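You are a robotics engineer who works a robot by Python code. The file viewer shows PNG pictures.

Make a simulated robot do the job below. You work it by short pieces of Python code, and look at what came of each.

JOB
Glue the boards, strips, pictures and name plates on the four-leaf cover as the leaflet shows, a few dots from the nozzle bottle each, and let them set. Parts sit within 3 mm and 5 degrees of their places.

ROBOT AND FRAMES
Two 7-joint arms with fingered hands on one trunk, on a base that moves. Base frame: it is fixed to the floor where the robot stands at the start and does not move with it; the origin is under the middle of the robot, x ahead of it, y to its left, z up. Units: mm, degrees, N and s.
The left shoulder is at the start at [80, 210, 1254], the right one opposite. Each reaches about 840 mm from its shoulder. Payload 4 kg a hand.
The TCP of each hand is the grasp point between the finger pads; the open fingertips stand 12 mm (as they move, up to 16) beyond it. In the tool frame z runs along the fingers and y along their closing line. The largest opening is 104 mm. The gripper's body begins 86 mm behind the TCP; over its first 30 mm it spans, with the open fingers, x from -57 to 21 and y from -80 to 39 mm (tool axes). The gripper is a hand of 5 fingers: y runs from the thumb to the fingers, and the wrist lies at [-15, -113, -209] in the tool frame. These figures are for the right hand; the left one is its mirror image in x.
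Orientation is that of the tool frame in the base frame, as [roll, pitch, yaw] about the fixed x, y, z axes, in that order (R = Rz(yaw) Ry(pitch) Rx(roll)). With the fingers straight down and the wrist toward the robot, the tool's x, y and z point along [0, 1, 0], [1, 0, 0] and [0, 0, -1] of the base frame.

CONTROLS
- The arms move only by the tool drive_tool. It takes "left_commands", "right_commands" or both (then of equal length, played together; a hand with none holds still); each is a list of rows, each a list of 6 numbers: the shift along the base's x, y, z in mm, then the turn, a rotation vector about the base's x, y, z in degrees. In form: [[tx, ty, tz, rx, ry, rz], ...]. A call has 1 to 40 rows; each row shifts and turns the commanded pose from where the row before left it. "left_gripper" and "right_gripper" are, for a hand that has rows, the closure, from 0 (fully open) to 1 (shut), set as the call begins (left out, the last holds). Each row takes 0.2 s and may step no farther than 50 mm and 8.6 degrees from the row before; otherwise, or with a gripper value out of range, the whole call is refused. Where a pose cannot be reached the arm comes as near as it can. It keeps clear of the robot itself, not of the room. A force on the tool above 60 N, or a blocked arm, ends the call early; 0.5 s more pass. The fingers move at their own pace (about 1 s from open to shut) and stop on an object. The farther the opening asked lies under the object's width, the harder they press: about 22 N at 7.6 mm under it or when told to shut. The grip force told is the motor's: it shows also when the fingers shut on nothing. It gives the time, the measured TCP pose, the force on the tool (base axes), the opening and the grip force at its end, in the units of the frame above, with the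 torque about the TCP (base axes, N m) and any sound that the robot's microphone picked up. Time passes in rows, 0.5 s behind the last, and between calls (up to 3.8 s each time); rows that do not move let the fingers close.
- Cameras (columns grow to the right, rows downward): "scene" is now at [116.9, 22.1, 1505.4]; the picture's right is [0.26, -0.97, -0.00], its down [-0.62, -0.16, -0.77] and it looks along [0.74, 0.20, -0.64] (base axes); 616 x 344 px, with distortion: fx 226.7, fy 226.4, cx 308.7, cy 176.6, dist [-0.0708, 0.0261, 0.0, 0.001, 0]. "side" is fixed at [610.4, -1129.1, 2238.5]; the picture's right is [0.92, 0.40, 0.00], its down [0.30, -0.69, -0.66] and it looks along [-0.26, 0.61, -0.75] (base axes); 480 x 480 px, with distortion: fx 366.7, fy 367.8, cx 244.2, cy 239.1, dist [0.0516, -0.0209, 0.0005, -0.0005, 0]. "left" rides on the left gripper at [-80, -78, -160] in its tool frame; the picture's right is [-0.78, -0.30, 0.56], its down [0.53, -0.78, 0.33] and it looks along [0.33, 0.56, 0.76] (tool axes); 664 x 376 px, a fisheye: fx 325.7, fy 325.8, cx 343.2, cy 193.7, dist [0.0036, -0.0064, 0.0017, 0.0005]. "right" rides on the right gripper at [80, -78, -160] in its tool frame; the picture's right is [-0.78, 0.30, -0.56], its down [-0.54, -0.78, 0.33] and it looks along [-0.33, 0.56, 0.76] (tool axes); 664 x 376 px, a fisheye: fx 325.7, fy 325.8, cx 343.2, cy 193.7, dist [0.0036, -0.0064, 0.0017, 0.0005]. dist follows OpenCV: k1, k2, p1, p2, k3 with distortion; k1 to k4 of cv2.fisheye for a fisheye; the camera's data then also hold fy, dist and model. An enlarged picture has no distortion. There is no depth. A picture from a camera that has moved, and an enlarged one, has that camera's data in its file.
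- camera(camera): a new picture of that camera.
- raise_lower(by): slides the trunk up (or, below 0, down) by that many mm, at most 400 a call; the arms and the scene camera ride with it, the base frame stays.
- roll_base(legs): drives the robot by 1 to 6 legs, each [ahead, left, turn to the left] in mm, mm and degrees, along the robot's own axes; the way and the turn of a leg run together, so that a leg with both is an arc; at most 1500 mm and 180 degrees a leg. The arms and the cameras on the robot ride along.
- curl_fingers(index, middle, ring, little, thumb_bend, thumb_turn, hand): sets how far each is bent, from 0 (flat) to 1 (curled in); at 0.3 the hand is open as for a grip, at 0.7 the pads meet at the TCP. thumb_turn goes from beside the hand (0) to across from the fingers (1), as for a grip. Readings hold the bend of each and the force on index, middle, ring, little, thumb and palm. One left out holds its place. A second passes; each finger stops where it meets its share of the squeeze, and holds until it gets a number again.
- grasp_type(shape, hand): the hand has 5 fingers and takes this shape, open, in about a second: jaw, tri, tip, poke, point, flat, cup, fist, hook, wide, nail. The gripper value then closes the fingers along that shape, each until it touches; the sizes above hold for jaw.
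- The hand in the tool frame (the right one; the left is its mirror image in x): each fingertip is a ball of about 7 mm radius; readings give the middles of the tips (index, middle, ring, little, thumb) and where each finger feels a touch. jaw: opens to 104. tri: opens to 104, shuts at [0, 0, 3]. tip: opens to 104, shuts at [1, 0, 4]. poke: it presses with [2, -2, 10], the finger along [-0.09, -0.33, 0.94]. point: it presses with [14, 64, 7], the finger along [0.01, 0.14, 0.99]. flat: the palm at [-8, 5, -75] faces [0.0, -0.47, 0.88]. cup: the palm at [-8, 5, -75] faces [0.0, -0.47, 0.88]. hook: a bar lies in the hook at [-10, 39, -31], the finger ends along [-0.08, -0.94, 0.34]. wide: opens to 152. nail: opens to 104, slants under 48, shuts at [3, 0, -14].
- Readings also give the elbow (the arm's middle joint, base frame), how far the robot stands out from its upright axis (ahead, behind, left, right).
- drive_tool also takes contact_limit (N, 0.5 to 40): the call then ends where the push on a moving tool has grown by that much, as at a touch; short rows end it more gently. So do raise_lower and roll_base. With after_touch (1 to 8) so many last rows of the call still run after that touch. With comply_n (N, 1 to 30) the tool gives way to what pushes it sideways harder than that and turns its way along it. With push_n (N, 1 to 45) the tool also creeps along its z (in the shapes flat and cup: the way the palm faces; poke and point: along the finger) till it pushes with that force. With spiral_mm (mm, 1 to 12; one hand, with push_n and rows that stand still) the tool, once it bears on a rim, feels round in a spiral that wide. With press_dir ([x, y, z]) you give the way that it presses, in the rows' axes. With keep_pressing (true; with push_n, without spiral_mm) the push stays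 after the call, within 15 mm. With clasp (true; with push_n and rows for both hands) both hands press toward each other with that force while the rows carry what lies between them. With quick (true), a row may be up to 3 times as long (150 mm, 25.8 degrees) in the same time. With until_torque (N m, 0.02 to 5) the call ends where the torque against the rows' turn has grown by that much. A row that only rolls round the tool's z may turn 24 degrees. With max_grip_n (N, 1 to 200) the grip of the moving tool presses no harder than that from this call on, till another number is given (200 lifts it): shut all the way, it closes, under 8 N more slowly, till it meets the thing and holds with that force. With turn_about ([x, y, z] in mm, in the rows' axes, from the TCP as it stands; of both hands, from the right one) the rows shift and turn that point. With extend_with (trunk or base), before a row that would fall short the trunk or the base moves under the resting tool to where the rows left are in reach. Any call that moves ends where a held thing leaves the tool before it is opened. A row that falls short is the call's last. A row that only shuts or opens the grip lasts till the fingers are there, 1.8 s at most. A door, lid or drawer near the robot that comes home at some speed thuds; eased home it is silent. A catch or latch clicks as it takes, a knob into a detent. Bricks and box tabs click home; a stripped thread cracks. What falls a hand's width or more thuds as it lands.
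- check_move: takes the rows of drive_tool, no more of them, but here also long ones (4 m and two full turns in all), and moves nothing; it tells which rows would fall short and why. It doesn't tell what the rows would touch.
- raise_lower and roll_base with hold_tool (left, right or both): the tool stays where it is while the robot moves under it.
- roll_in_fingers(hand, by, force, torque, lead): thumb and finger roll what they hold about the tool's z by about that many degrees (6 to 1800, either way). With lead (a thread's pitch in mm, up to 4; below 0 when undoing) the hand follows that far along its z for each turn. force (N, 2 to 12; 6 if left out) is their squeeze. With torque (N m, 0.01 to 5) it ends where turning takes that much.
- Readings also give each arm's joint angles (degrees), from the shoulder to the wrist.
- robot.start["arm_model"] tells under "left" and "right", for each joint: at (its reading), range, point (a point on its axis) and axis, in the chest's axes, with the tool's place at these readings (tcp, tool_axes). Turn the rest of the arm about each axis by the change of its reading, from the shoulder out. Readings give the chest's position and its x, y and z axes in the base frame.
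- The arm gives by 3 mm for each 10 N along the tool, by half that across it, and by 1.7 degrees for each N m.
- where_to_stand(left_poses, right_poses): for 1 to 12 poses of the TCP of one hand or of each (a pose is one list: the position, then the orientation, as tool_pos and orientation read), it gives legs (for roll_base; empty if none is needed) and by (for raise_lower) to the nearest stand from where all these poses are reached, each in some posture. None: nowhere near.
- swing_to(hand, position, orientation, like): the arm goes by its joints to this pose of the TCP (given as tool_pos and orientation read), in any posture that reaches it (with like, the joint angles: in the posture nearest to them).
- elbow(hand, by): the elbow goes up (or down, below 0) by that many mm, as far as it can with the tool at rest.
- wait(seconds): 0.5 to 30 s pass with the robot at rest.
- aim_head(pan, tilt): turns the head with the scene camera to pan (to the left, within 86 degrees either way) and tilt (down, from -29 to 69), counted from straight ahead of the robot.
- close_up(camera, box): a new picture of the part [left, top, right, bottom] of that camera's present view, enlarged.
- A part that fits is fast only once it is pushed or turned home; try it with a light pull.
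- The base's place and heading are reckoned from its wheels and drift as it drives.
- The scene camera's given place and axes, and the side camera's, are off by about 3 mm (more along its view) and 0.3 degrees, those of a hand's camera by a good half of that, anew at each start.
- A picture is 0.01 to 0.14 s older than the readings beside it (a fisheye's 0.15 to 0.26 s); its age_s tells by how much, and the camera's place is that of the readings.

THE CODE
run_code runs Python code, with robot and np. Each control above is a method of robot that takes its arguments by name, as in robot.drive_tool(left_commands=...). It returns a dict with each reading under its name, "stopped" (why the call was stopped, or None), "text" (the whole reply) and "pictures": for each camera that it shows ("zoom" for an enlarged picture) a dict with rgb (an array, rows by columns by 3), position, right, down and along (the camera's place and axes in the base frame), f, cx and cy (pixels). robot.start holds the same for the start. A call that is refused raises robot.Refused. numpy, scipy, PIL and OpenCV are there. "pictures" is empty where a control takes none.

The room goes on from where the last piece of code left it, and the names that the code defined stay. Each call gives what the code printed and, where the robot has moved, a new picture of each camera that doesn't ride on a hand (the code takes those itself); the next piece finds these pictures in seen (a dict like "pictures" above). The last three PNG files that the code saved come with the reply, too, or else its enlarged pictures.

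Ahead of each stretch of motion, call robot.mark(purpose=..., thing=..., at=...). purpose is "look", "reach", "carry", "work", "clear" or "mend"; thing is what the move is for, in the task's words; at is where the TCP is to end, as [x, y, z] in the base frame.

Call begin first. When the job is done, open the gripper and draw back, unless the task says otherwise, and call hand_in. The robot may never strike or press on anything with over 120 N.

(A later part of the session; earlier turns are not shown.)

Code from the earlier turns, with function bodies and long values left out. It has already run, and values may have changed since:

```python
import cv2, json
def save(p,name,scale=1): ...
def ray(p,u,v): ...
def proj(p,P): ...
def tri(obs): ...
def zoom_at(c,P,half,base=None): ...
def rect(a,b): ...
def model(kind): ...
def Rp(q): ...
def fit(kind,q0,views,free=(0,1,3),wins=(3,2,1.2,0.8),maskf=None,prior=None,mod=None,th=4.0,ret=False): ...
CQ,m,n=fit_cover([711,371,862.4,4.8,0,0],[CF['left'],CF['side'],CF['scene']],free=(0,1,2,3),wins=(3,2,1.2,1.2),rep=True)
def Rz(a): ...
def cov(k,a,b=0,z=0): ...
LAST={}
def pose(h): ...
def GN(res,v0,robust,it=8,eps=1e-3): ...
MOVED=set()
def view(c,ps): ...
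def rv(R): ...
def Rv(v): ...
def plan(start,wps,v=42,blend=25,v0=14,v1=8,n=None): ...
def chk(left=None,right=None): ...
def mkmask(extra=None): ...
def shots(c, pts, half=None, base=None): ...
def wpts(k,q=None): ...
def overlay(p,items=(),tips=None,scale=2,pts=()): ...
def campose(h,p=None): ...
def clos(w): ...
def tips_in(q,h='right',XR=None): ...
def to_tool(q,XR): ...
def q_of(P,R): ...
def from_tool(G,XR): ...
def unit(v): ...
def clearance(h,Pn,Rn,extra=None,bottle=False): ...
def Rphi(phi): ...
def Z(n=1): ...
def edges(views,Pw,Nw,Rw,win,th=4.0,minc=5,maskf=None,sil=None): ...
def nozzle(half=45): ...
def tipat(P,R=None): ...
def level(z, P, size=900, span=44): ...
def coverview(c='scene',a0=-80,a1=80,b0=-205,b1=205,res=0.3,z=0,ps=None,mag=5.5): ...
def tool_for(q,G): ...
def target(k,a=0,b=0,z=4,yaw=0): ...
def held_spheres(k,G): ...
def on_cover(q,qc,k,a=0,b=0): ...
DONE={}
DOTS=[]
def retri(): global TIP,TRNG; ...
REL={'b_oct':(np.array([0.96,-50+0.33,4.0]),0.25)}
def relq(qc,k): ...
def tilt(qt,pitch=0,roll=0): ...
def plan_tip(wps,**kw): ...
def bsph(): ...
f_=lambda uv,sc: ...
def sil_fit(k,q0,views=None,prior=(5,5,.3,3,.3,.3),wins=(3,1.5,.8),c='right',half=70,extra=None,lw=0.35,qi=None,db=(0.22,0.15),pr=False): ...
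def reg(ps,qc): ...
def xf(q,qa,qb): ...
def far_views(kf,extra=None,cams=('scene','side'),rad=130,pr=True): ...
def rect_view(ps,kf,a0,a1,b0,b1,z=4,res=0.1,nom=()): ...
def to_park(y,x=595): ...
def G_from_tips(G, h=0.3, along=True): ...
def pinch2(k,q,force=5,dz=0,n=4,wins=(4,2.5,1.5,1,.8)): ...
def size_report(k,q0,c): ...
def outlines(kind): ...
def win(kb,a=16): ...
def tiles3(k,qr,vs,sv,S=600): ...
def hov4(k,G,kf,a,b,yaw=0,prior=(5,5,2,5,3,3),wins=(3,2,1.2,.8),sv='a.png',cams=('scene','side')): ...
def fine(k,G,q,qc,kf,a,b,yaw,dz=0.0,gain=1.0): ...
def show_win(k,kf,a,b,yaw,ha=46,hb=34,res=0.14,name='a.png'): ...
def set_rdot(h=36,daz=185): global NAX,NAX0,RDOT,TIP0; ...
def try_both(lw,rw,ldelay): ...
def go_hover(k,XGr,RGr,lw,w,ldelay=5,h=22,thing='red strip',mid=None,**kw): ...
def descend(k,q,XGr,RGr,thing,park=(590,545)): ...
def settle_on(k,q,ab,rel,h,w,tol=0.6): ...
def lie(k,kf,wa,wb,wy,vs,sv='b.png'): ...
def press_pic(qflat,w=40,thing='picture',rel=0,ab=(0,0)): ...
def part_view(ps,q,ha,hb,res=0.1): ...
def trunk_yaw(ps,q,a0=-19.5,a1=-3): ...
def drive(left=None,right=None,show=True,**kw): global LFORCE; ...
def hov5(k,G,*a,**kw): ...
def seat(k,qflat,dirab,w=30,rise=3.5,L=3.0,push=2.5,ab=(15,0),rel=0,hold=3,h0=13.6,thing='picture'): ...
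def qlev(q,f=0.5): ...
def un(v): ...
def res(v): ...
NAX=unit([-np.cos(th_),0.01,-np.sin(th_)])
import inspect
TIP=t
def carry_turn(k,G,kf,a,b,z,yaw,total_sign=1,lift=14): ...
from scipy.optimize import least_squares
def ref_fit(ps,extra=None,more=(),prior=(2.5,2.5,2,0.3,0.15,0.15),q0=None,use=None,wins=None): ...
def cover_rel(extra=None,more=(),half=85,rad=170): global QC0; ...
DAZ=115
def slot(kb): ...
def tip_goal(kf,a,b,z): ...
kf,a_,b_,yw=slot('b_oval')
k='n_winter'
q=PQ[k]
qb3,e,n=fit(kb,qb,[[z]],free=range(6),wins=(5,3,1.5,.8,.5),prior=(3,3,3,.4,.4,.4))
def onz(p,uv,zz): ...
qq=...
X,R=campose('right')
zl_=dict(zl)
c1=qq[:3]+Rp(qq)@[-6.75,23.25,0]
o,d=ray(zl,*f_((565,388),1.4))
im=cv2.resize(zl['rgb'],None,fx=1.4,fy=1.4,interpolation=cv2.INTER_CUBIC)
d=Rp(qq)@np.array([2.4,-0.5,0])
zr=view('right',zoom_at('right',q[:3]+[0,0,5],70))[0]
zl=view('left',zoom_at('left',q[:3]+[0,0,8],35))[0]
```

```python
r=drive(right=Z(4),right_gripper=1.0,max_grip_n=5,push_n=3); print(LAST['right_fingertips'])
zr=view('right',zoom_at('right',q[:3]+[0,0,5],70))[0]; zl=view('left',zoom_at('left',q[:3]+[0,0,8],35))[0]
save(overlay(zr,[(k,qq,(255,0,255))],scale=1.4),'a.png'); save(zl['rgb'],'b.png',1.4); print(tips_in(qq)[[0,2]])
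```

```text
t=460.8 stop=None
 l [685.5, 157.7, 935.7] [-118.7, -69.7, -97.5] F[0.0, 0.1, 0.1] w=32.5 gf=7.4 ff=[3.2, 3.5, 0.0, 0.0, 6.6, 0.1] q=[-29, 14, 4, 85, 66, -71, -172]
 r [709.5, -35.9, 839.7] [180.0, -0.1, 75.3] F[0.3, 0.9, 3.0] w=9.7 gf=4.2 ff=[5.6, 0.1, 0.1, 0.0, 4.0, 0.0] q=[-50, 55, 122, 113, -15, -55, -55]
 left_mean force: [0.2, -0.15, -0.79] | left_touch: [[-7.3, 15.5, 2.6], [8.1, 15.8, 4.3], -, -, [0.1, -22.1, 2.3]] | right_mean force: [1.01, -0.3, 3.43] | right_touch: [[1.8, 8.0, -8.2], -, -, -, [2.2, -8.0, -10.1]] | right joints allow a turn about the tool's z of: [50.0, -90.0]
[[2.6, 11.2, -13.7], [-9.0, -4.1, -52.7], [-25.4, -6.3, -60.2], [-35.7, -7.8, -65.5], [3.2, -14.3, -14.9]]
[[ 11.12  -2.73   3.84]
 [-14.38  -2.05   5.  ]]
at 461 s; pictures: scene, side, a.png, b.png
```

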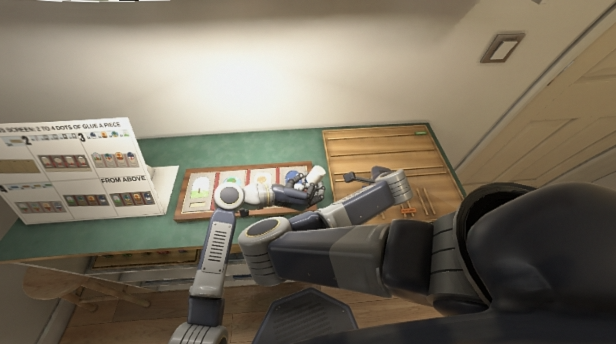

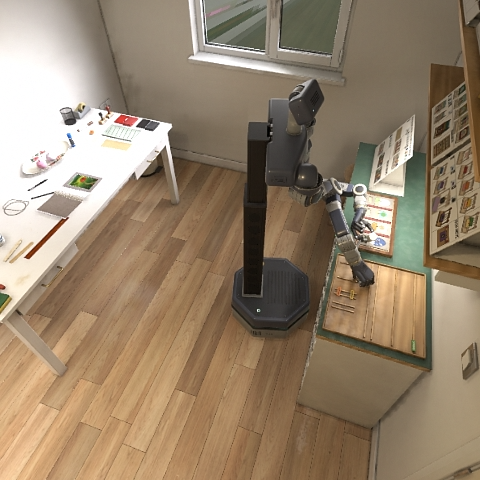

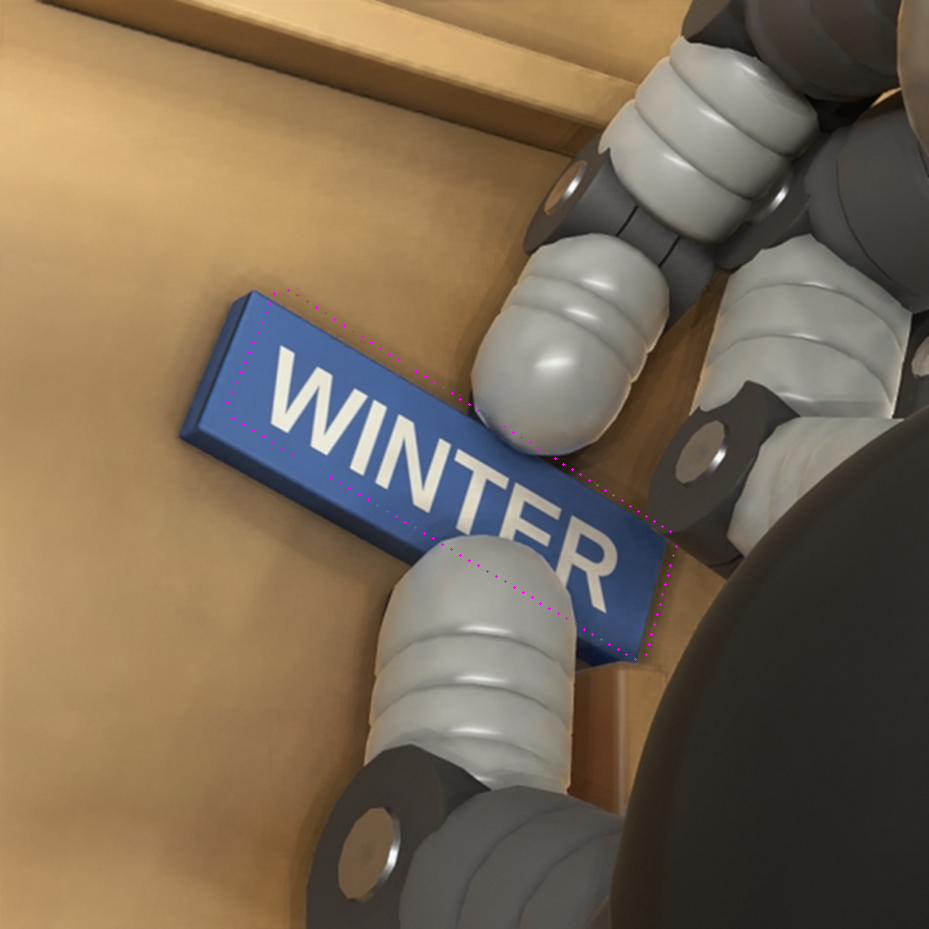

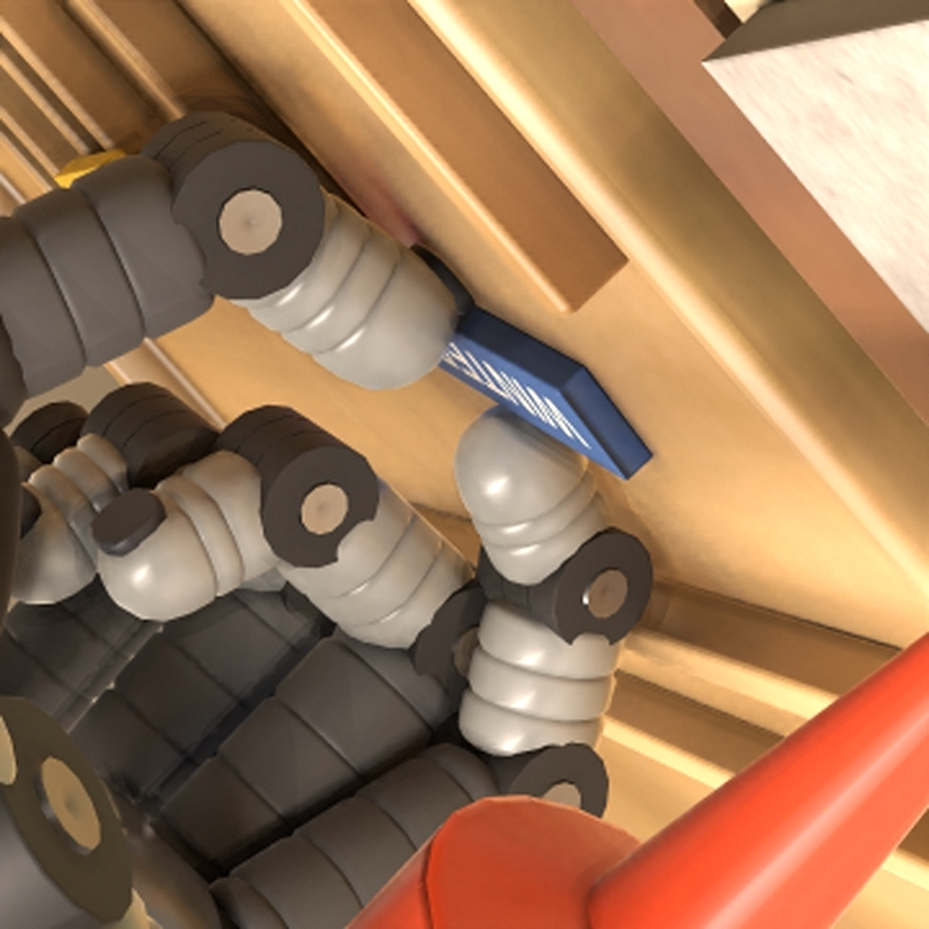

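```python
robot.mark(purpose='carry',thing='WINTER name plate',at=[float(v) for v in cov(kf,a_,b_,0)])
r=drive(right=np.array([[0.5,0,4,0,0,0],[0.5,0,8,0,0,0],[0,0,8,0,0,0],[0,0,8,0,0,0],[0,0,4,0,0,0],[0,0,0,0,0,0]])); print(LAST['right_fingertips']); MOVED.add(k)
_outl0=outlines
def outlines(kind):
    if kind.startswith('n_'): return [(rect(46.5,13.5) if np.array(rect(46,13)).max(0)[0]<10 else rect(13.5,46.5),1)]
    return _outl0(kind)
print(outlines(k),_outl0(k))
X,R=campose('right'); Pp=X+R@[3,-1.5,-10]
zr=view('right',zoom_at('right',Pp,70))[0]; zl=view('left',zoom_at('left',Pp,35))[0]
save(zr['rgb'],'a.png',1.4); save(zl['rgb'],'b.png',1.4)
```

```text
t=462.2 stop=None
 l [685.6, 157.5, 935.5] [-118.9, -69.7, -97.2] F[0.0, 0.7, -0.4] w=32.7 gf=6.7 ff=[2.9, 3.8, 0.0, 0.0, 6.4, 0.1] q=[-29, 14, 4, 85, 66, -71, -172]
 r [710.9, -36.4, 869.5] [-179.7, 0.0, 75.2] F[-0.2, -0.1, -0.2] w=8.1 gf=5.0 ff=[4.8, 0.1, 0.0, 0.1, 5.0, 0.0] q=[-49, 58, 118, 118, -20, -59, -53]
 left_touch: [[-8.2, 15.6, 2.5], [8.5, 16.3, 4.1], -, -, [0.7, -21.3, 2.2]] | right_touch: [[-0.5, 5.0, -7.9], -, -, -, [-0.1, -8.3, -8.4]] | right joints allow a turn about the tool's z of: [40.0, -80.0]
[[2.9, 10.5, -11.9], [-9.5, -3.3, -56.8], [-24.2, -6.5, -63.9], [-37.3, -6.2, -68.8], [3.2, -14.3, -14.9]]
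[([(6.75, -23.25), (6.75, 23.25), (-6.75, 23.25), (-6.75, -23.25)], 1)] [([(6.5, -23.0), (6.5, 23.0), (-6.5, 23.0), (-6.5, -23.0)], 1)]
at 462 s; pictures: scene, side, a.png, b.png
```

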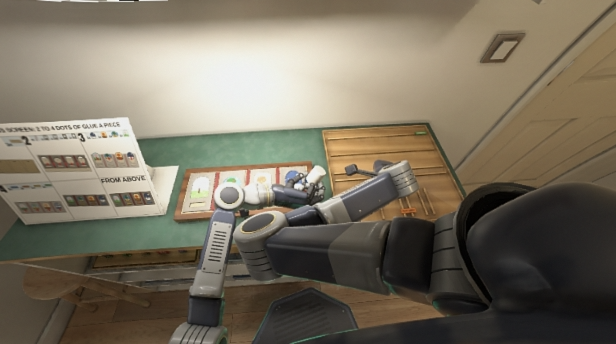

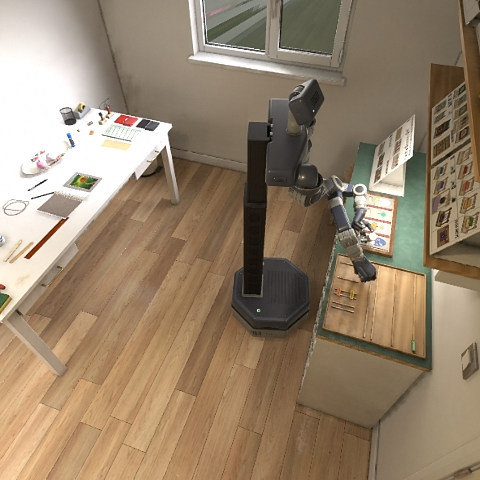

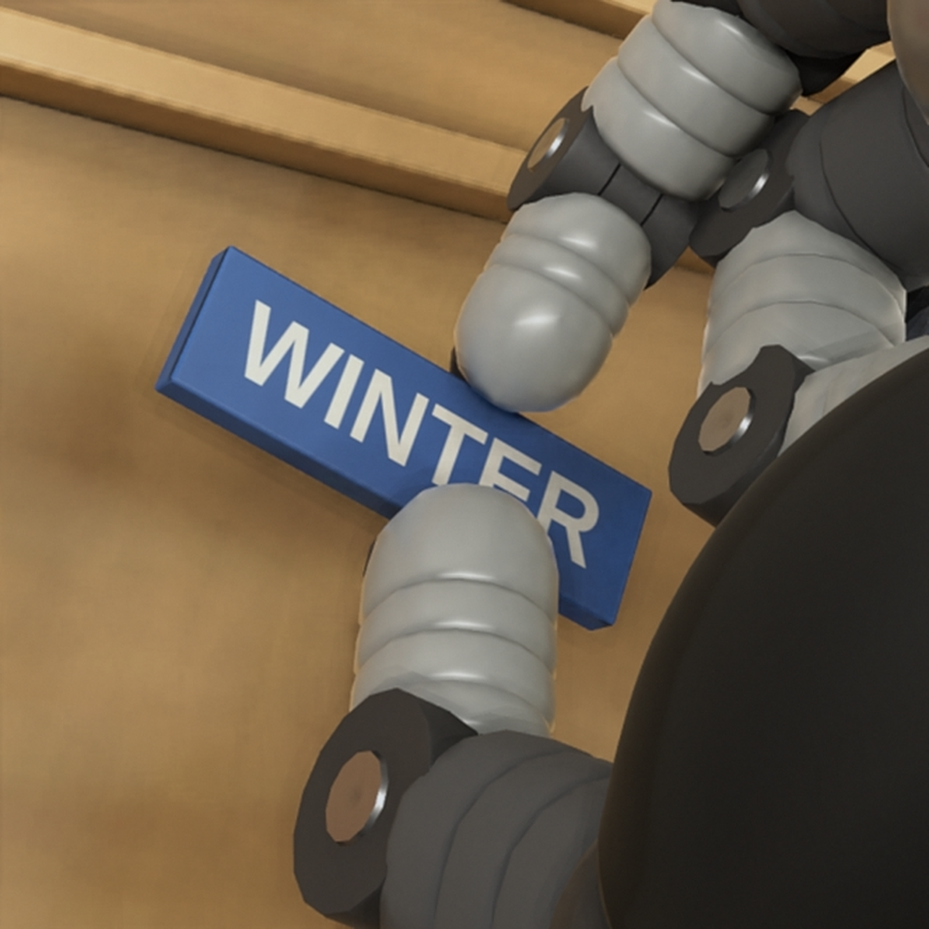

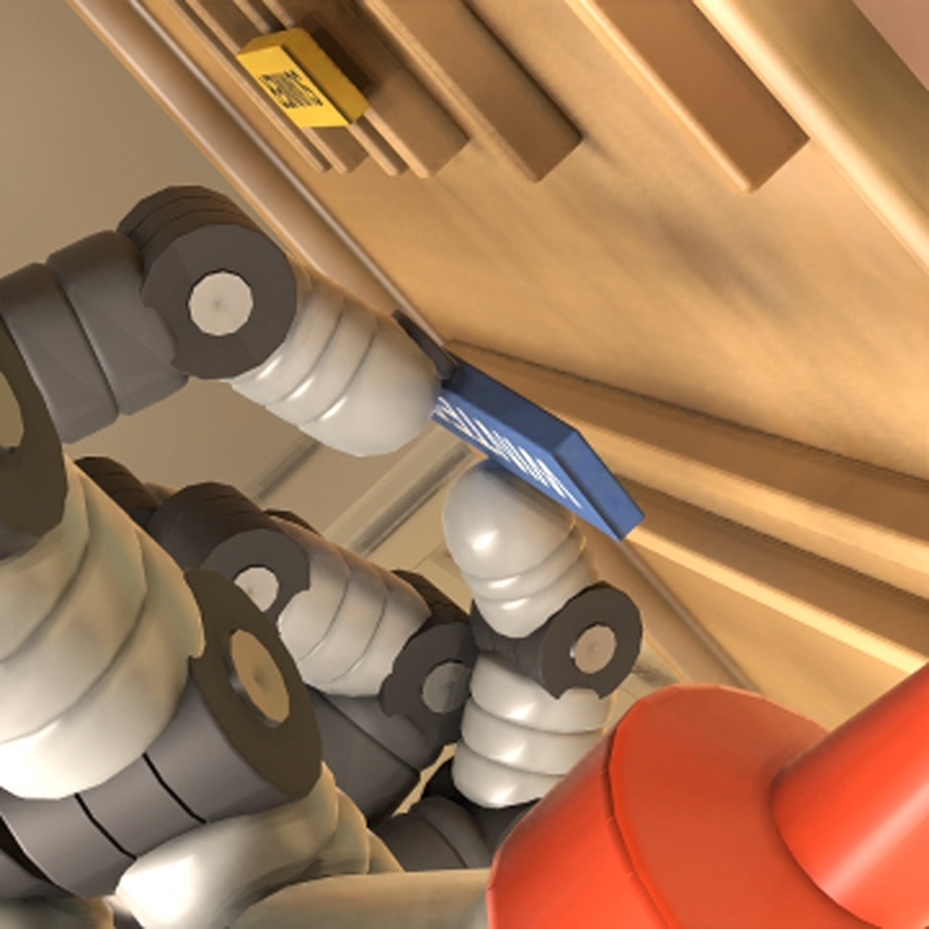

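```python
def lrel(kb,half=70):
    global TIP
    t,z=nozzle(half)
    if np.linalg.norm(t-TIP)>3.5: raise RuntimeError('nozzle moved %s'%t)
    TIP=t; X,R=campose('left'); P=X+R@TIP; qb=relq(CQ,kb); N=np.array([np.r_[P-R@unit(NAX)*s,r_] for s,r_ in((1,3),(5,3.5),(10,4),(16,5),(23,6),(34,14),(45,15))])
    def mk(p,Q):
        o=p['position']; d=Q-o; d=d/np.linalg.norm(d,axis=1)[:,None]; c=N[:,:3]-o; t_=d@c.T; return (np.linalg.norm(c[None]-t_[...,None]*d[:,None,:],axis=2)>N[:,3]).all(1)
    qb2,e,n=fit(kb,qb,[[z]],free=range(6),wins=(5,3,1.5,.8,.5),prior=(3,3,3,.4,.4,.4),maskf=mk)
    return (P-qb2[:3])@Rp(qb2)+[48,0,4],qb2,z,P,(e,n)
def dab2(kb,b,first=False,hov=9,hd=1.7):
    dr=Rz(DAZ-CQ[3])@[1.,0,0]; goal=np.array([0,b,hd])-2.6*dr-0.8*np.array([dr[1],-dr[0],0])
    L,qb2,z,P,en=lrel(kb); Rb=Rp(relq(CQ,kb))
    if not first:
        d=Rb@(np.r_[goal[:2],hov]-L); rows=np.array([[0,0,d[2]*.7,0,0,0],[d[0]*.3,d[1]*.3,d[2]*.3+1,0,0,0],[d[0]*.7,d[1]*.7,-1,0,0,0]])
        drive(left=np.vstack([rows,Z(2)]),show=False); L,qb2,z,P,en=lrel(kb)
    if en[0]>0.1 or en[1]<60: raise RuntimeError('bad fit %s'%(en,))
    d=Rb@(goal-L); r=drive(left=np.vstack([np.r_[d[0],d[1],d[2]*.5,0,0,0],np.r_[0,0,d[2]*.3,0,0,0],np.r_[0,0,d[2]*.2,0,0,0],Z(3)]),show=False); L0=L
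    L,qb2,z,P,en=lrel(kb); print('dab',kb,b,'from',L0,'to',L,'goal',goal,en,'t=%.1f'%r['clock'],r['left_mean force']); DOTS.append((kb,-48,b,r['clock'],None))
    return level(z,P).astype(np.uint8)[150:480,150:750]
robot.mark(purpose='work',thing='glue dots for the WINTER name plate',at=[float(v) for v in tipat(tip_goal(kf,a_,b_+14,1.7))])
im1=dab2('b_oval',-12,first=True); save(im1,'a.png',1.5)
```

```text
dab b_oval -12 from [  2.23 -18.08  12.68] to [  5.6  -42.51  -5.47] goal [  0.15 -14.72   1.7 ] (0.03, 82) t=463.5 [-0.01, -0.32, -0.82]
at 464 s; pictures: scene, side, a.png
```

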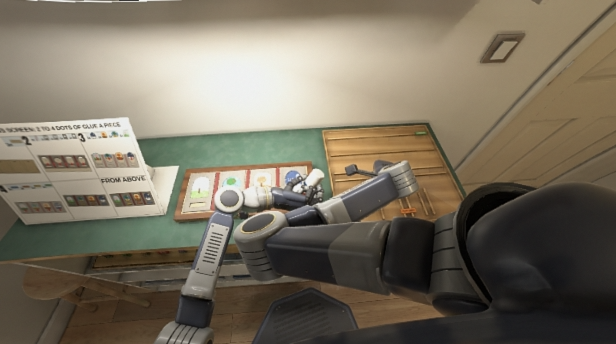

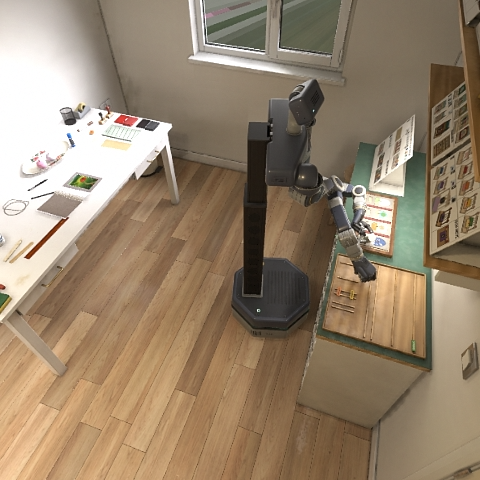

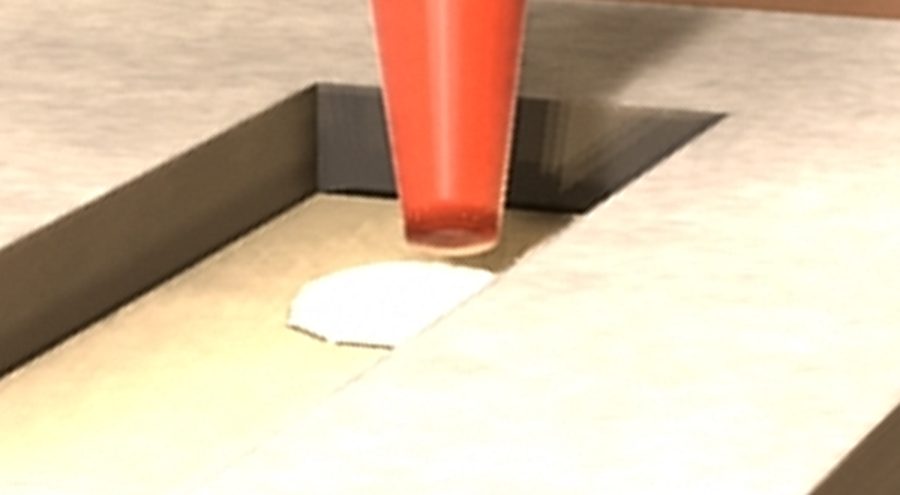

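```python
LOFF=qb3-relq(CQ,'b_oval')
def lrel(kb,half=70):
    global TIP,LOFF
    t,z=nozzle(half)
    if np.linalg.norm(t-TIP)>3.5: raise RuntimeError('nozzle moved %s'%t)
    TIP=t; X,R=campose('left'); P=X+R@TIP; qb=relq(CQ,kb); N=np.array([np.r_[P-R@unit(NAX)*s,r_] for s,r_ in((-3,5),(1,3),(5,3.5),(10,4),(16,5),(23,6),(34,14),(45,15))])
    def mk(p,Q):
        o=p['position']; d=Q-o; d=d/np.linalg.norm(d,axis=1)[:,None]; c=N[:,:3]-o; t_=d@c.T; return (np.linalg.norm(c[None]-t_[...,None]*d[:,None,:],axis=2)>N[:,3]).all(1)
    C=[]
    for o0 in [LOFF[:3]]+[np.array([x,0,z_]) for x in(-3,0,3) for z_ in(-2,0,2)]:
        try: qb2,e,n=fit(kb,qb+np.r_[o0,0,0,0],[[z]],free=(0,1,2),wins=(2.5,1.5,.8),prior=(2,2,2,1,1,1),maskf=mk); qb2,e,n=fit(kb,qb2,[[z]],free=range(6),wins=(.8,.5),prior=(1,1,1,.2,.2,.2),maskf=mk)
        except Exception: continue
        if np.linalg.norm(qb2[:3]-qb[:3])<7: C.append((n-300*e,qb2,e,n))
    _,qb2,e,n=max(C,key=lambda c:c[0]); LOFF=qb2-qb
    return (P-qb2[:3])@Rp(qb2)+[48,0,4],qb2,z,P,(e,n)
L,qb2,z,P,en=lrel('b_oval'); print(L,LOFF,en)
save(overlay(z,[('b_oval',qb2,(255,0,255))],scale=1.4),'a.png')
im=coverview('left',-62,-34,-180,-120,0.08,0.3,ps=reg([z],q_of(qb2[:3]-Rp(qb2)@Rz(-REL['b_oval'][1])@REL['b_oval'][0],Rp(qb2)@Rz(-REL['b_oval'][1])))); save(im,'b.png')
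```

```text
[ -0.47 -16.05   1.39] [-2.51 -0.17 -1.6  -0.01 -0.09 -0.01] (0.04, 137)
at 464 s; pictures: a.png, b.png
```

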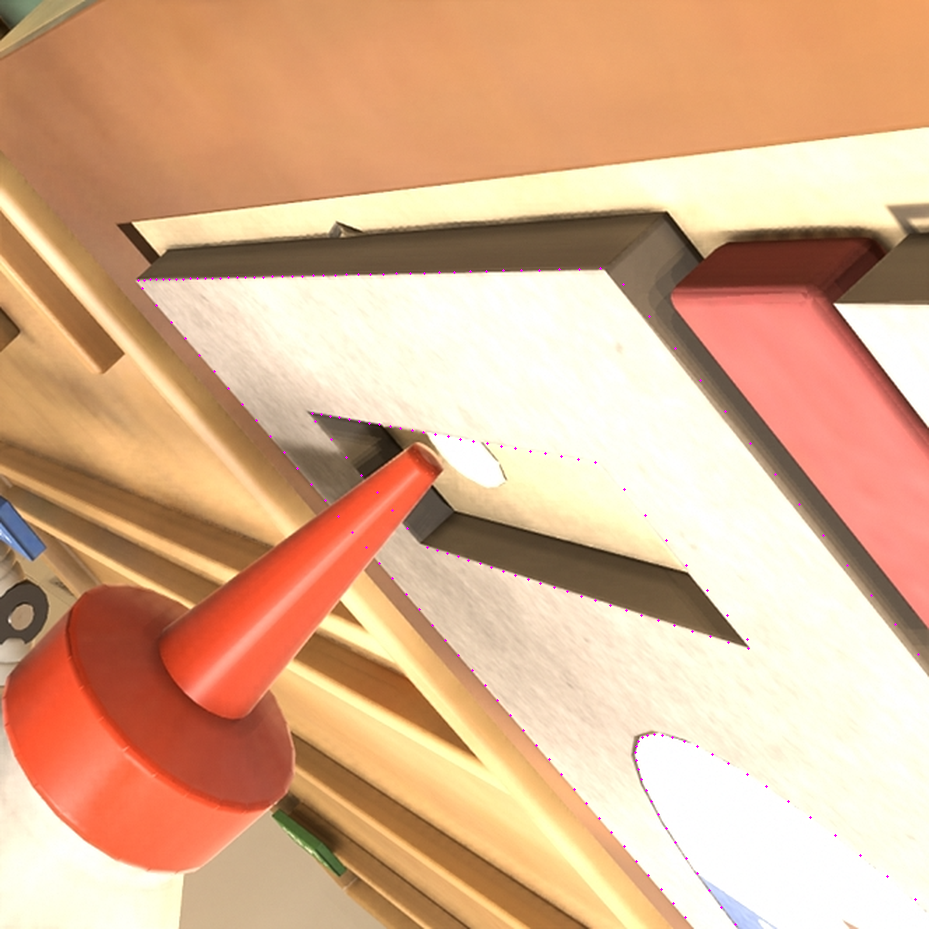

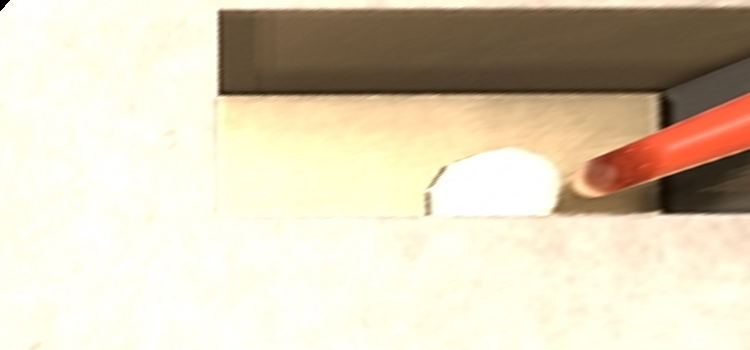

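```python
im2=dab2('b_oval',-1.0); im3=dab2('b_oval',11.0); save(np.hstack([im2,im3]),'a.png',1.2)
XR=campose('right'); X,R=XR; q0=np.r_[X+R@[5.5,-1.9,-10],-14.6+2,3,0]
zr=view('right',zoom_at('right',Pp,70))[0]
cs=[((1,1,0),(231,246)),((-1,1,0),(171,381)),((1,-1,0),(653,491)),((-1,-1,0),(613,625)),((-1,1,-1),(155,389)),((1,1,-1),(214,259))]
def corner_fit(p,cs,q0,sc=1.4,pr=(9,9,2,9,9,9)):
    def res_(v): return np.r_[np.concatenate([proj(p,v[:3]+Rp(v)@(np.array(ab)*[6.75,23.25,4]))[0]-f_(uv,sc) for ab,uv in cs]),(v-q0)/pr]
    so=least_squares(res_,q0); return so.x,np.round(so.fun,1)
q1,rs=corner_fit(zr,cs,q0); print(q0,q1,rs)
q2,e,n=sil_fit(k,q1,db=(-.12,.05),prior=(3,3,2,3,4,4),wins=(1.2,.8),lw=0.15,pr=True); print(q2,e,n,tips_in(q2)[[0,2]])
save(overlay(zr,[(k,q2,(255,0,255))],scale=1.4),'b.png')
```

```text
dab b_oval -1.0 from [ 0.02 -3.62  8.03] to [ 0.36 -4.1   2.41] goal [ 0.15 -3.72  1.7 ] (0.03, 145) t=466.1 [0.09, -0.06, -0.92]
dab b_oval 11.0 from [-0.37  8.26  8.92] to [0.52 8.74 1.62] goal [0.15 8.28 1.7 ] (0.02, 143) t=468.5 [-0.32, 0.14, -1.03]
[711.07 -29.92 881.07 -12.6    3.     0.  ] [711.88 -28.89 878.86 -14.49  -1.69  -3.64] [ 0.8 -0.1  0.3 -0.8  0.1 -0.   0.  -0.1 -1.   1.2 -0.1 -0.2  0.1  0.1 -1.1 -0.2 -0.5 -0.4]
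bias -0.12069899524252968 n [np.int64(20), np.int64(16), np.int64(22), np.int64(7)] sd [0.22 0.26 0.56 0.33 1.35 0.76 0.02]
[711.32 -28.47 879.32 -12.41   0.04  -7.2 ] 0.063 65 [[ 12.08  -4.58   5.42]
 [-12.28  -5.65   5.89]]
at 469 s; pictures: scene, side, a.png, b.png
```

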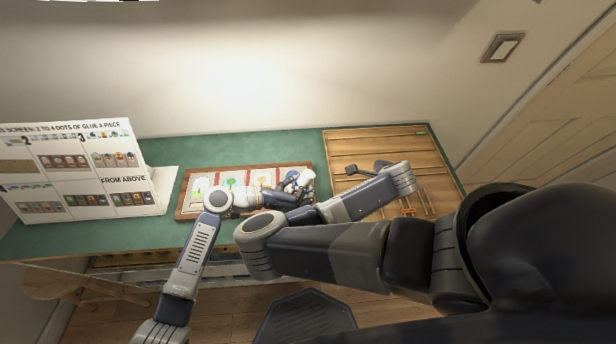

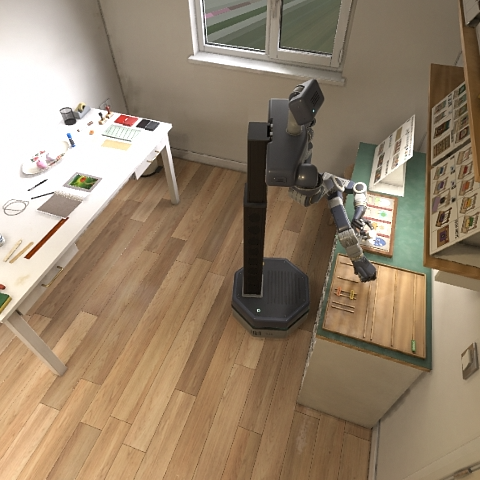

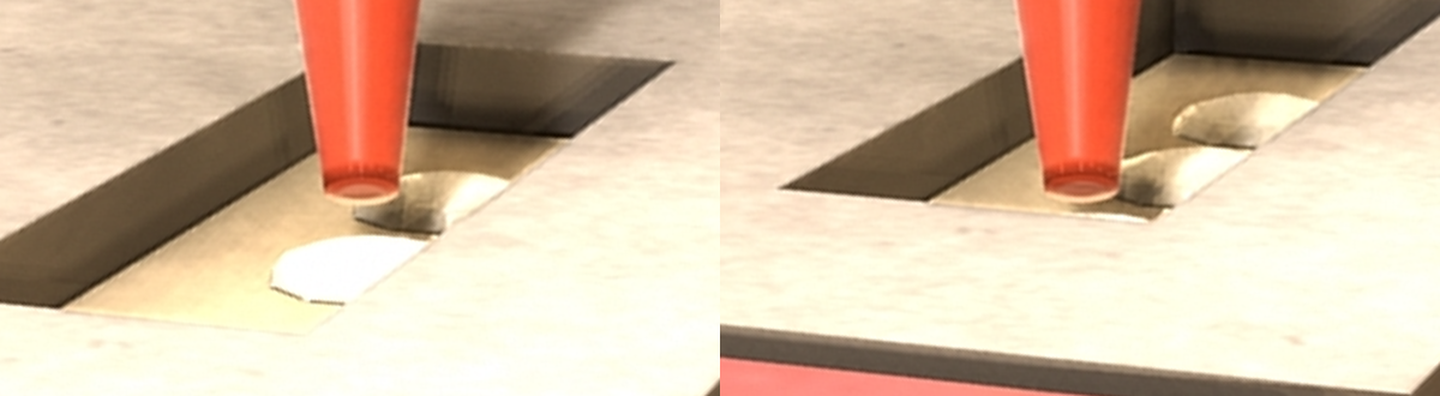

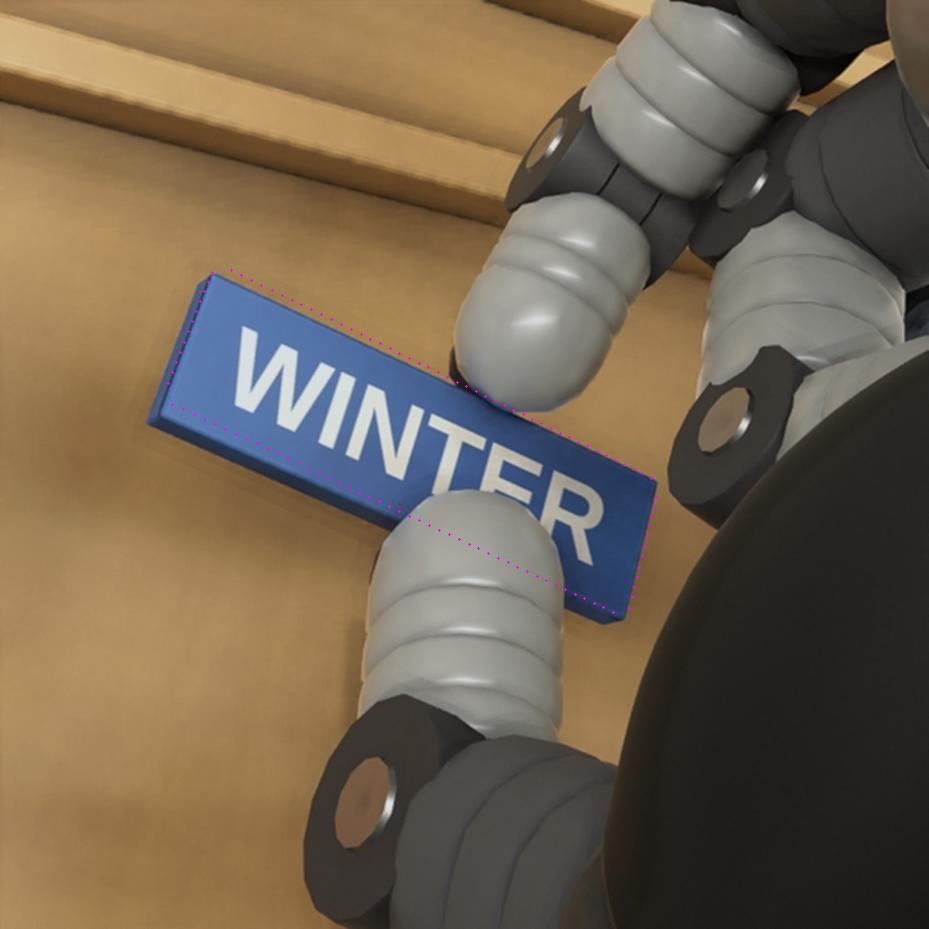

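```python
print(LAST['right_fingertips'],LAST['right_touch'],LAST['right_grip_width'],LAST['right_finger forces'])
cs=[((1,1,0),(214,273)),((-1,1,0),(160,415)),((1,-1,0),(657,481)),((-1,-1,0),(627,619)),((-1,1,-1),(146,423)),((1,1,-1),(198,286)),((-1,-1,-1),(606,624))]
q1,rs=corner_fit(zr,cs,q0); print(q1,rs)
q2,e,n=sil_fit(k,q1,db=(-.12,.05),prior=(3,3,2,3,4,4),wins=(1.0,.7),lw=0.15,pr=True); print(q2,e,n,tips_in(q2)[[0,2]])
save(overlay(zr,[(k,q2,(255,0,255))],scale=1.4),'b.png')
G=to_tool(q2,XR)
def park_wps(tip): X,R=campose('left'); return [(X+R@TIP+[0,0,40],None),(np.array(tip,float),Rphi(-85))]
lw=park_wps((510,500,1005)); lr,lP,lR=plan_tip(lw); print(len(lr),clearance('left',lP[3:],lR[3:],bsph()))
qt=target(kf,a_,b_,15,yw); XT,RT=tool_for(qt,G); X,R=campose('right'); u=unit(np.r_[XT[:2]-X[:2],0]); dr=rv(RT@R.T); print(XT,dr)
rw=[(X+u*40+[0,0,22],Rv(dr*.13)@R),(XT-u*40+[0,0,24],Rv(-dr*.07)@RT),(XT+[0,0,8],RT),(XT,RT)]
rr,rP,rR=plan((X,R),rw,v=36,blend=18,v0=6,v1=5)
for dl in(4,7,10): print(dl,len(rr),chk(lr,np.vstack([Z(dl),rr]))[:150])
```

```text
[[3.6, 10.2, -14.2], [-9.5, -3.3, -56.8], [-25.0, -5.3, -63.6], [-37.3, -6.2, -68.8], [1.6, -14.1, -14.8]] [[-1.1, 5.2, -7.9], None, None, None, [-0.3, -9.2, -8.4]] 8.1 [5.4, 0.0, 0.0, 0.1, 5.5, 0.0]
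[710.94 -28.81 878.81 -10.43  -1.94  -6.65] [-0.4 -0.   0.8 -0.9  1.4 -0.6 -0.2 -0.3 -0.2  1.1 -0.2 -0.1 -1.2  0.8 -0.   0.1 -1.1  0.2 -0.5 -0.7]
bias -0.098788764862921 n [np.int64(42), np.int64(29), np.int64(22), np.int64(7)] sd [0.15 0.2  0.42 0.22 1.23 0.43 0.02]
[710.34 -27.92 880.36 -10.33  -3.07  -5.95] 0.02 100 [[ 13.24  -5.08   3.69]
 [-11.07  -5.4    5.59]]
16 {}
[670.79 207.12 865.92] [ 6.1   2.8  15.52]
4 10 every row is in reach
left fingertips at the last pose, as now bent (base frame): [[578.0, 483.0, 1010.0], [596.0, 487.0, 1014.0], [587.0, 546.0, 1060
7 10 every row is in reach
left fingertips at the last pose, as now bent (base frame): [[578.0, 483.0, 1010.0], [596.0, 487.0, 1014.0], [587.0, 546.0, 1060
10 10 every row is in reach
left fingertips at the last pose, as now bent (base frame): [[578.0, 483.0, 1010.0], [596.0, 487.0, 1014.0], [587.0, 546.0, 1060
at 469 s; pictures: scene, side, b.png
```

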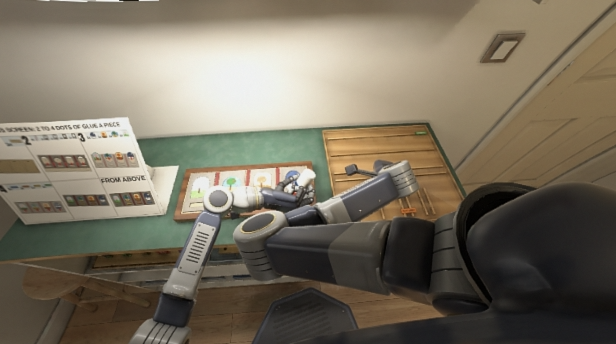

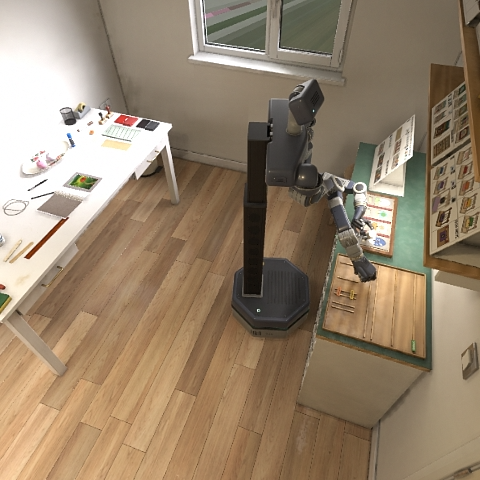

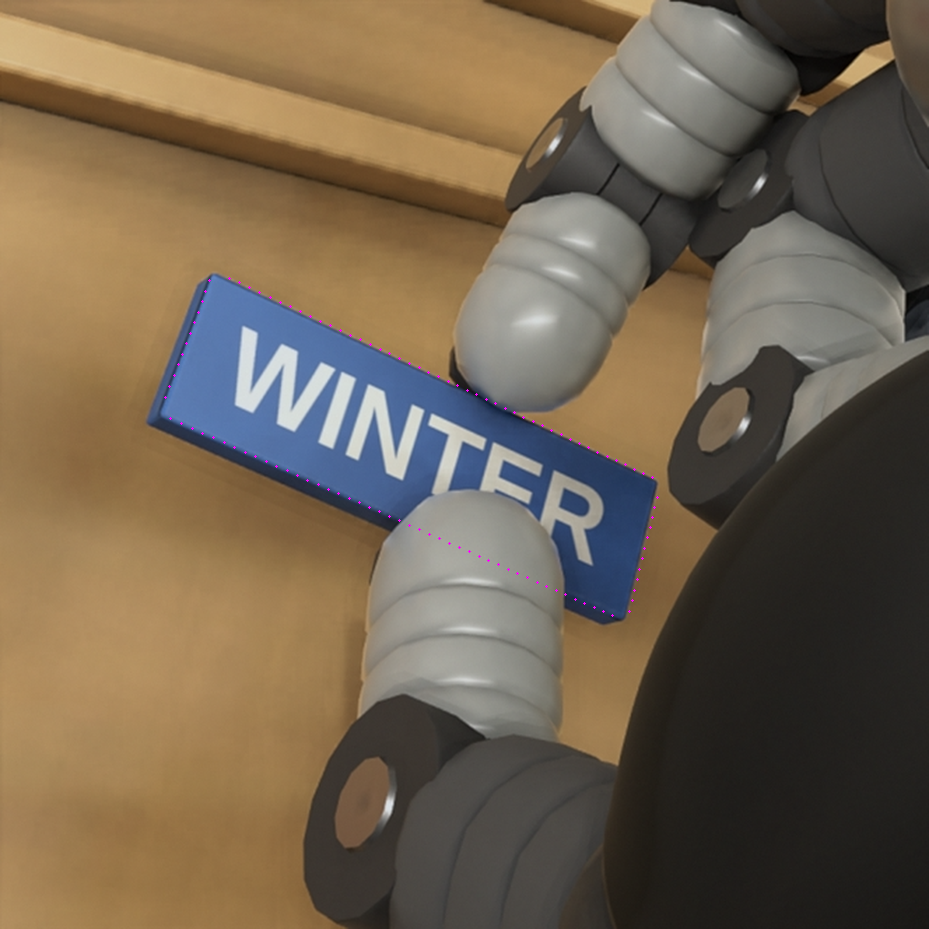

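```python
qt=tilt(target(kf,a_,b_,15,yw),-2.5,-1.5); XT,RT=tool_for(qt,G); dr=rv(RT@R.T); print(XT,dr)
rw=[(X+u*40+[0,0,22],Rv(dr*.13)@R),(XT-u*40+[0,0,24],Rv(-dr*.07)@RT),(XT+[0,0,8],RT),(XT,RT)]
rr,rP,rR=plan((X,R),rw,v=36,blend=18,v0=6,v1=5); rr=np.vstack([Z(6),rr,Z(3)]); assert chk(lr,rr).startswith('every')
robot.mark(purpose='carry',thing='WINTER name plate',at=[float(v) for v in XT-[0,0,7]])
r=drive(lr,rr); print(LAST['right_fingertips'])
def hovn(k,G,kf,a,b,yaw,prior=(3,3,1.5,4,4,4),wins=(2,1.2,.7),cams=('scene','side'),sv='a.png'):
    XR=campose('right'); q0=from_tool(G,XR); hs=held_spheres(k,G); (qc,e,n),ps=cover_rel(hs); print('cover',qc-CQ,e,n)
    vs=[reg(view('right',shots('right',wpts(k,q0)[::3],60)),qc)]+far_views(kf,hs,cams,pr=False)
    q1,e1,n1=sil_fit(k,xf(q0,qc,CQ),views=vs[:1],db=(-.1,.05),prior=prior,wins=wins,lw=.15); d0,r0=on_cover(q1,CQ,kf,a,b); print(' one view ',d0,r0-[0,0,yaw],e1,n1)
    qr,e,n=sil_fit(k,xf(q0,qc,CQ),views=vs,db=(-.1,.05),prior=prior,wins=(1.5,1,.7),lw=.15,qi=q1); q=xf(qr,CQ,qc); G2=to_tool(q,XR); d0,r0=on_cover(q,qc,kf,a,b)
    print(' all views',d0,r0-[0,0,yaw],e,n,'shift',G2[0]-G[0],'turn',rv(G2[1]@G[1].T),'tips',tips_in(q)[[0,2]].ravel())
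    if sv: tiles3(k,qr,vs,sv)
    return G2,q,qc
QC0=None
G,q,qc=hovn(k,G,kf,a_,b_,yw)
retri()
```

```text
[671.25 206.9  866.19] [ 4.48  0.37 15.62]
t=473.2 stop=None
 l [583.7, 503.1, 1003.1] [146.3, -12.8, 13.8] F[-0.1, 0.7, -0.5] w=33.3 gf=6.5 ff=[3.0, 3.2, 0.0, 0.0, 6.5, 0.1] q=[54, 40, -42, 76, 102, -106, -91]
 r [671.2, 207.4, 864.2] [-178.9, -4.4, 90.5] F[-0.8, -0.7, -0.3] w=7.3 gf=5.3 ff=[4.7, 0.1, 0.1, 0.0, 4.6, 0.0] q=[-80, 79, 125, 110, -36, -33, -40]
 left_mean force: [-0.02, 0.04, -0.77] | left_touch: [[-6.9, 15.3, 3.8], [8.1, 17.0, 4.2], -, -, [0.1, -22.1, 2.2]] | right_mean force: [-0.09, 0.01, 0.21] | right_touch: [[-1.0, 4.7, -7.9], -, -, -, [-0.9, -9.2, -7.2]] | left joints allow a turn about the tool's z of: [90.0, -230.0] | right joints allow a turn about the tool's z of: [10.0, -100.0]
[[3.3, 9.5, -14.0], [-9.5, -3.3, -56.8], [-25.0, -5.3, -63.6], [-37.3, -6.2, -68.8], [3.0, -13.7, -14.0]]
Traceback (most recent call last):
  File "code213", line 7, in hovn
    XR=campose('right'); q0=from_tool(G,XR); hs=held_spheres(k,G); (qc,e,n),ps=cover_rel(hs); print('cover',qc-CQ,e,n)
                                                                               ~~~~~~~~~^^^^
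  File "code193", line 20, in cover_rel
    X,R=campose('right'); W=np.vstack([wpts('cover')[::3]]+[wpts(k,relq(CQ,k))[::5] for k in REL if k[0]=='b']); W=W[np.linalg.norm(W[:,:2]-X[:2]-R[:2,0]*30,axis=1)<rad]; ps=view('right',shots('right',W,half))
                                       ~~~~^^^^^^^^^
  File "code26", line 34, in wpts
    if k=='cover': return cover_model()[0]@Rp(CQ).T+CQ[:3]
                          ~~~~~~~~~~~^^
  File "code52", line 6, in cover_model
    p,n=poly_pts(rect(140,84),3.0,3); a=np.round(np.degrees(np.arctan2(n[:,1],n[:,0]))/90).astype(int)%4; P.append(p+n*LOFF[k,a][:,None]+[0,(1.5-k)*pitch]);N.append(n);I+=[k]*len(p)
                                                                                                                       ~~~~^^^^^
IndexError: too many indices for array: array is 1-dimensional, but 2 were indexed
at 473 s; pictures: scene, side
```

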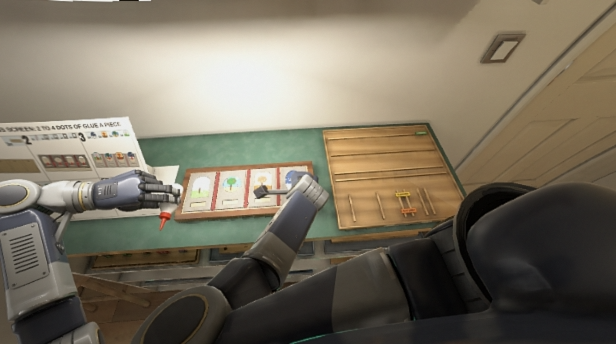

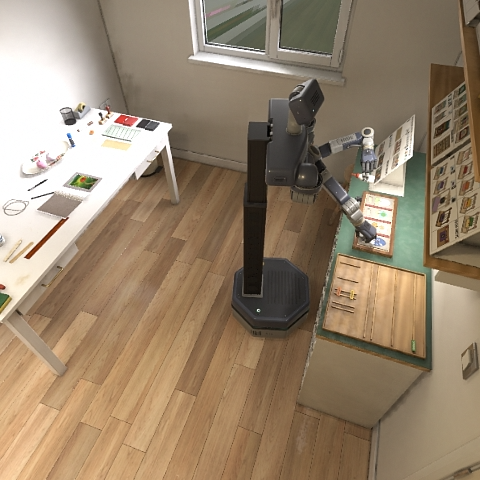

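```python
LCO=LOFF.copy(); LOFF=np.zeros((4,4))
src=inspect.getsource(lrel).replace('LOFF','LCO'); exec(src)
def ref_fit(ps,extra=None,more=(),prior=(2.5,2.5,2,0.3,0.15,0.15),q0=None,use=None,wins=None):
    for k in REL: DONE[k]=relq(CQ,k)
    q=(CQ if q0 is None else q0).copy(); pos=ps[0]['position']; mk_b=mkmask(extra)
    for w in (wins or (4,2.5,1.2,0.7)):
        Ls=[]; ns=[]
        for k in REL:
            if k[0]!='b' or (use is not None and k not in use): continue
            Pm,Nm,_=model(k); qk=relq(q,k); Rk=Rp(qk)
            for i,dz,_,Xo,Tw,_,_ in edges([ps],Pm@Rk.T+qk[:3],Nm@Rk.T,Rk,w,maskf=mk_b):
                Ls.append(REL[k][0]+Rz(REL[k][1])@Pm[i]); ns.append(unit(np.cross(Xo-pos,Tw)))
        Ls=np.array(Ls).reshape(-1,3); ns=np.array(ns).reshape(-1,3); sg=max(0.12,w/5)
        def res(v): return np.r_[((Ls@Rp(v).T+v[:3]-pos)*ns).sum(1)/sg,(v-CQ)/prior]
        q,r,sd=GN(res,q,np.r_[np.ones(len(Ls),bool),np.zeros(6,bool)])
    return q,round(float(np.median(abs(r[:-6]))*sg),3),(0,len(Ls))
QC0=CQ.copy()
G,q,qc=hovn(k,G,kf,a_,b_,yw)
zr=view('right',zoom_at('right',q[:3],110))[0]; save(overlay(zr,[(k,q,(0,255,0))]+[(kk,relq(qc,kk),(255,0,255)) for kk in('b_oval','b_oct')],scale=1.6),'b.png')
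retri()
```

```text
cover [ 0.2  -2.76  1.05  0.05 -0.09 -0.05] 0.059 (0, 873)
 one view  [-0.7   1.68 13.39] [-4.56 -4.42 -2.06] 0.021 98
 all views [-0.41  1.46 12.64] [-3.55 -5.07 -1.63] 0.029 109 shift [ 0.73 -0.82 -0.24] turn [-2.95 -1.8   1.17] tips [13.52 -5.85  2.3  -9.53 -5.11  4.83]
retri [-70.13  -1.85 -25.58] 152.6826166082594 [0.6, 0.6] was [-69.31   0.52 -23.09] 156.06911783011444
at 473 s; pictures: a.png, b.png
```

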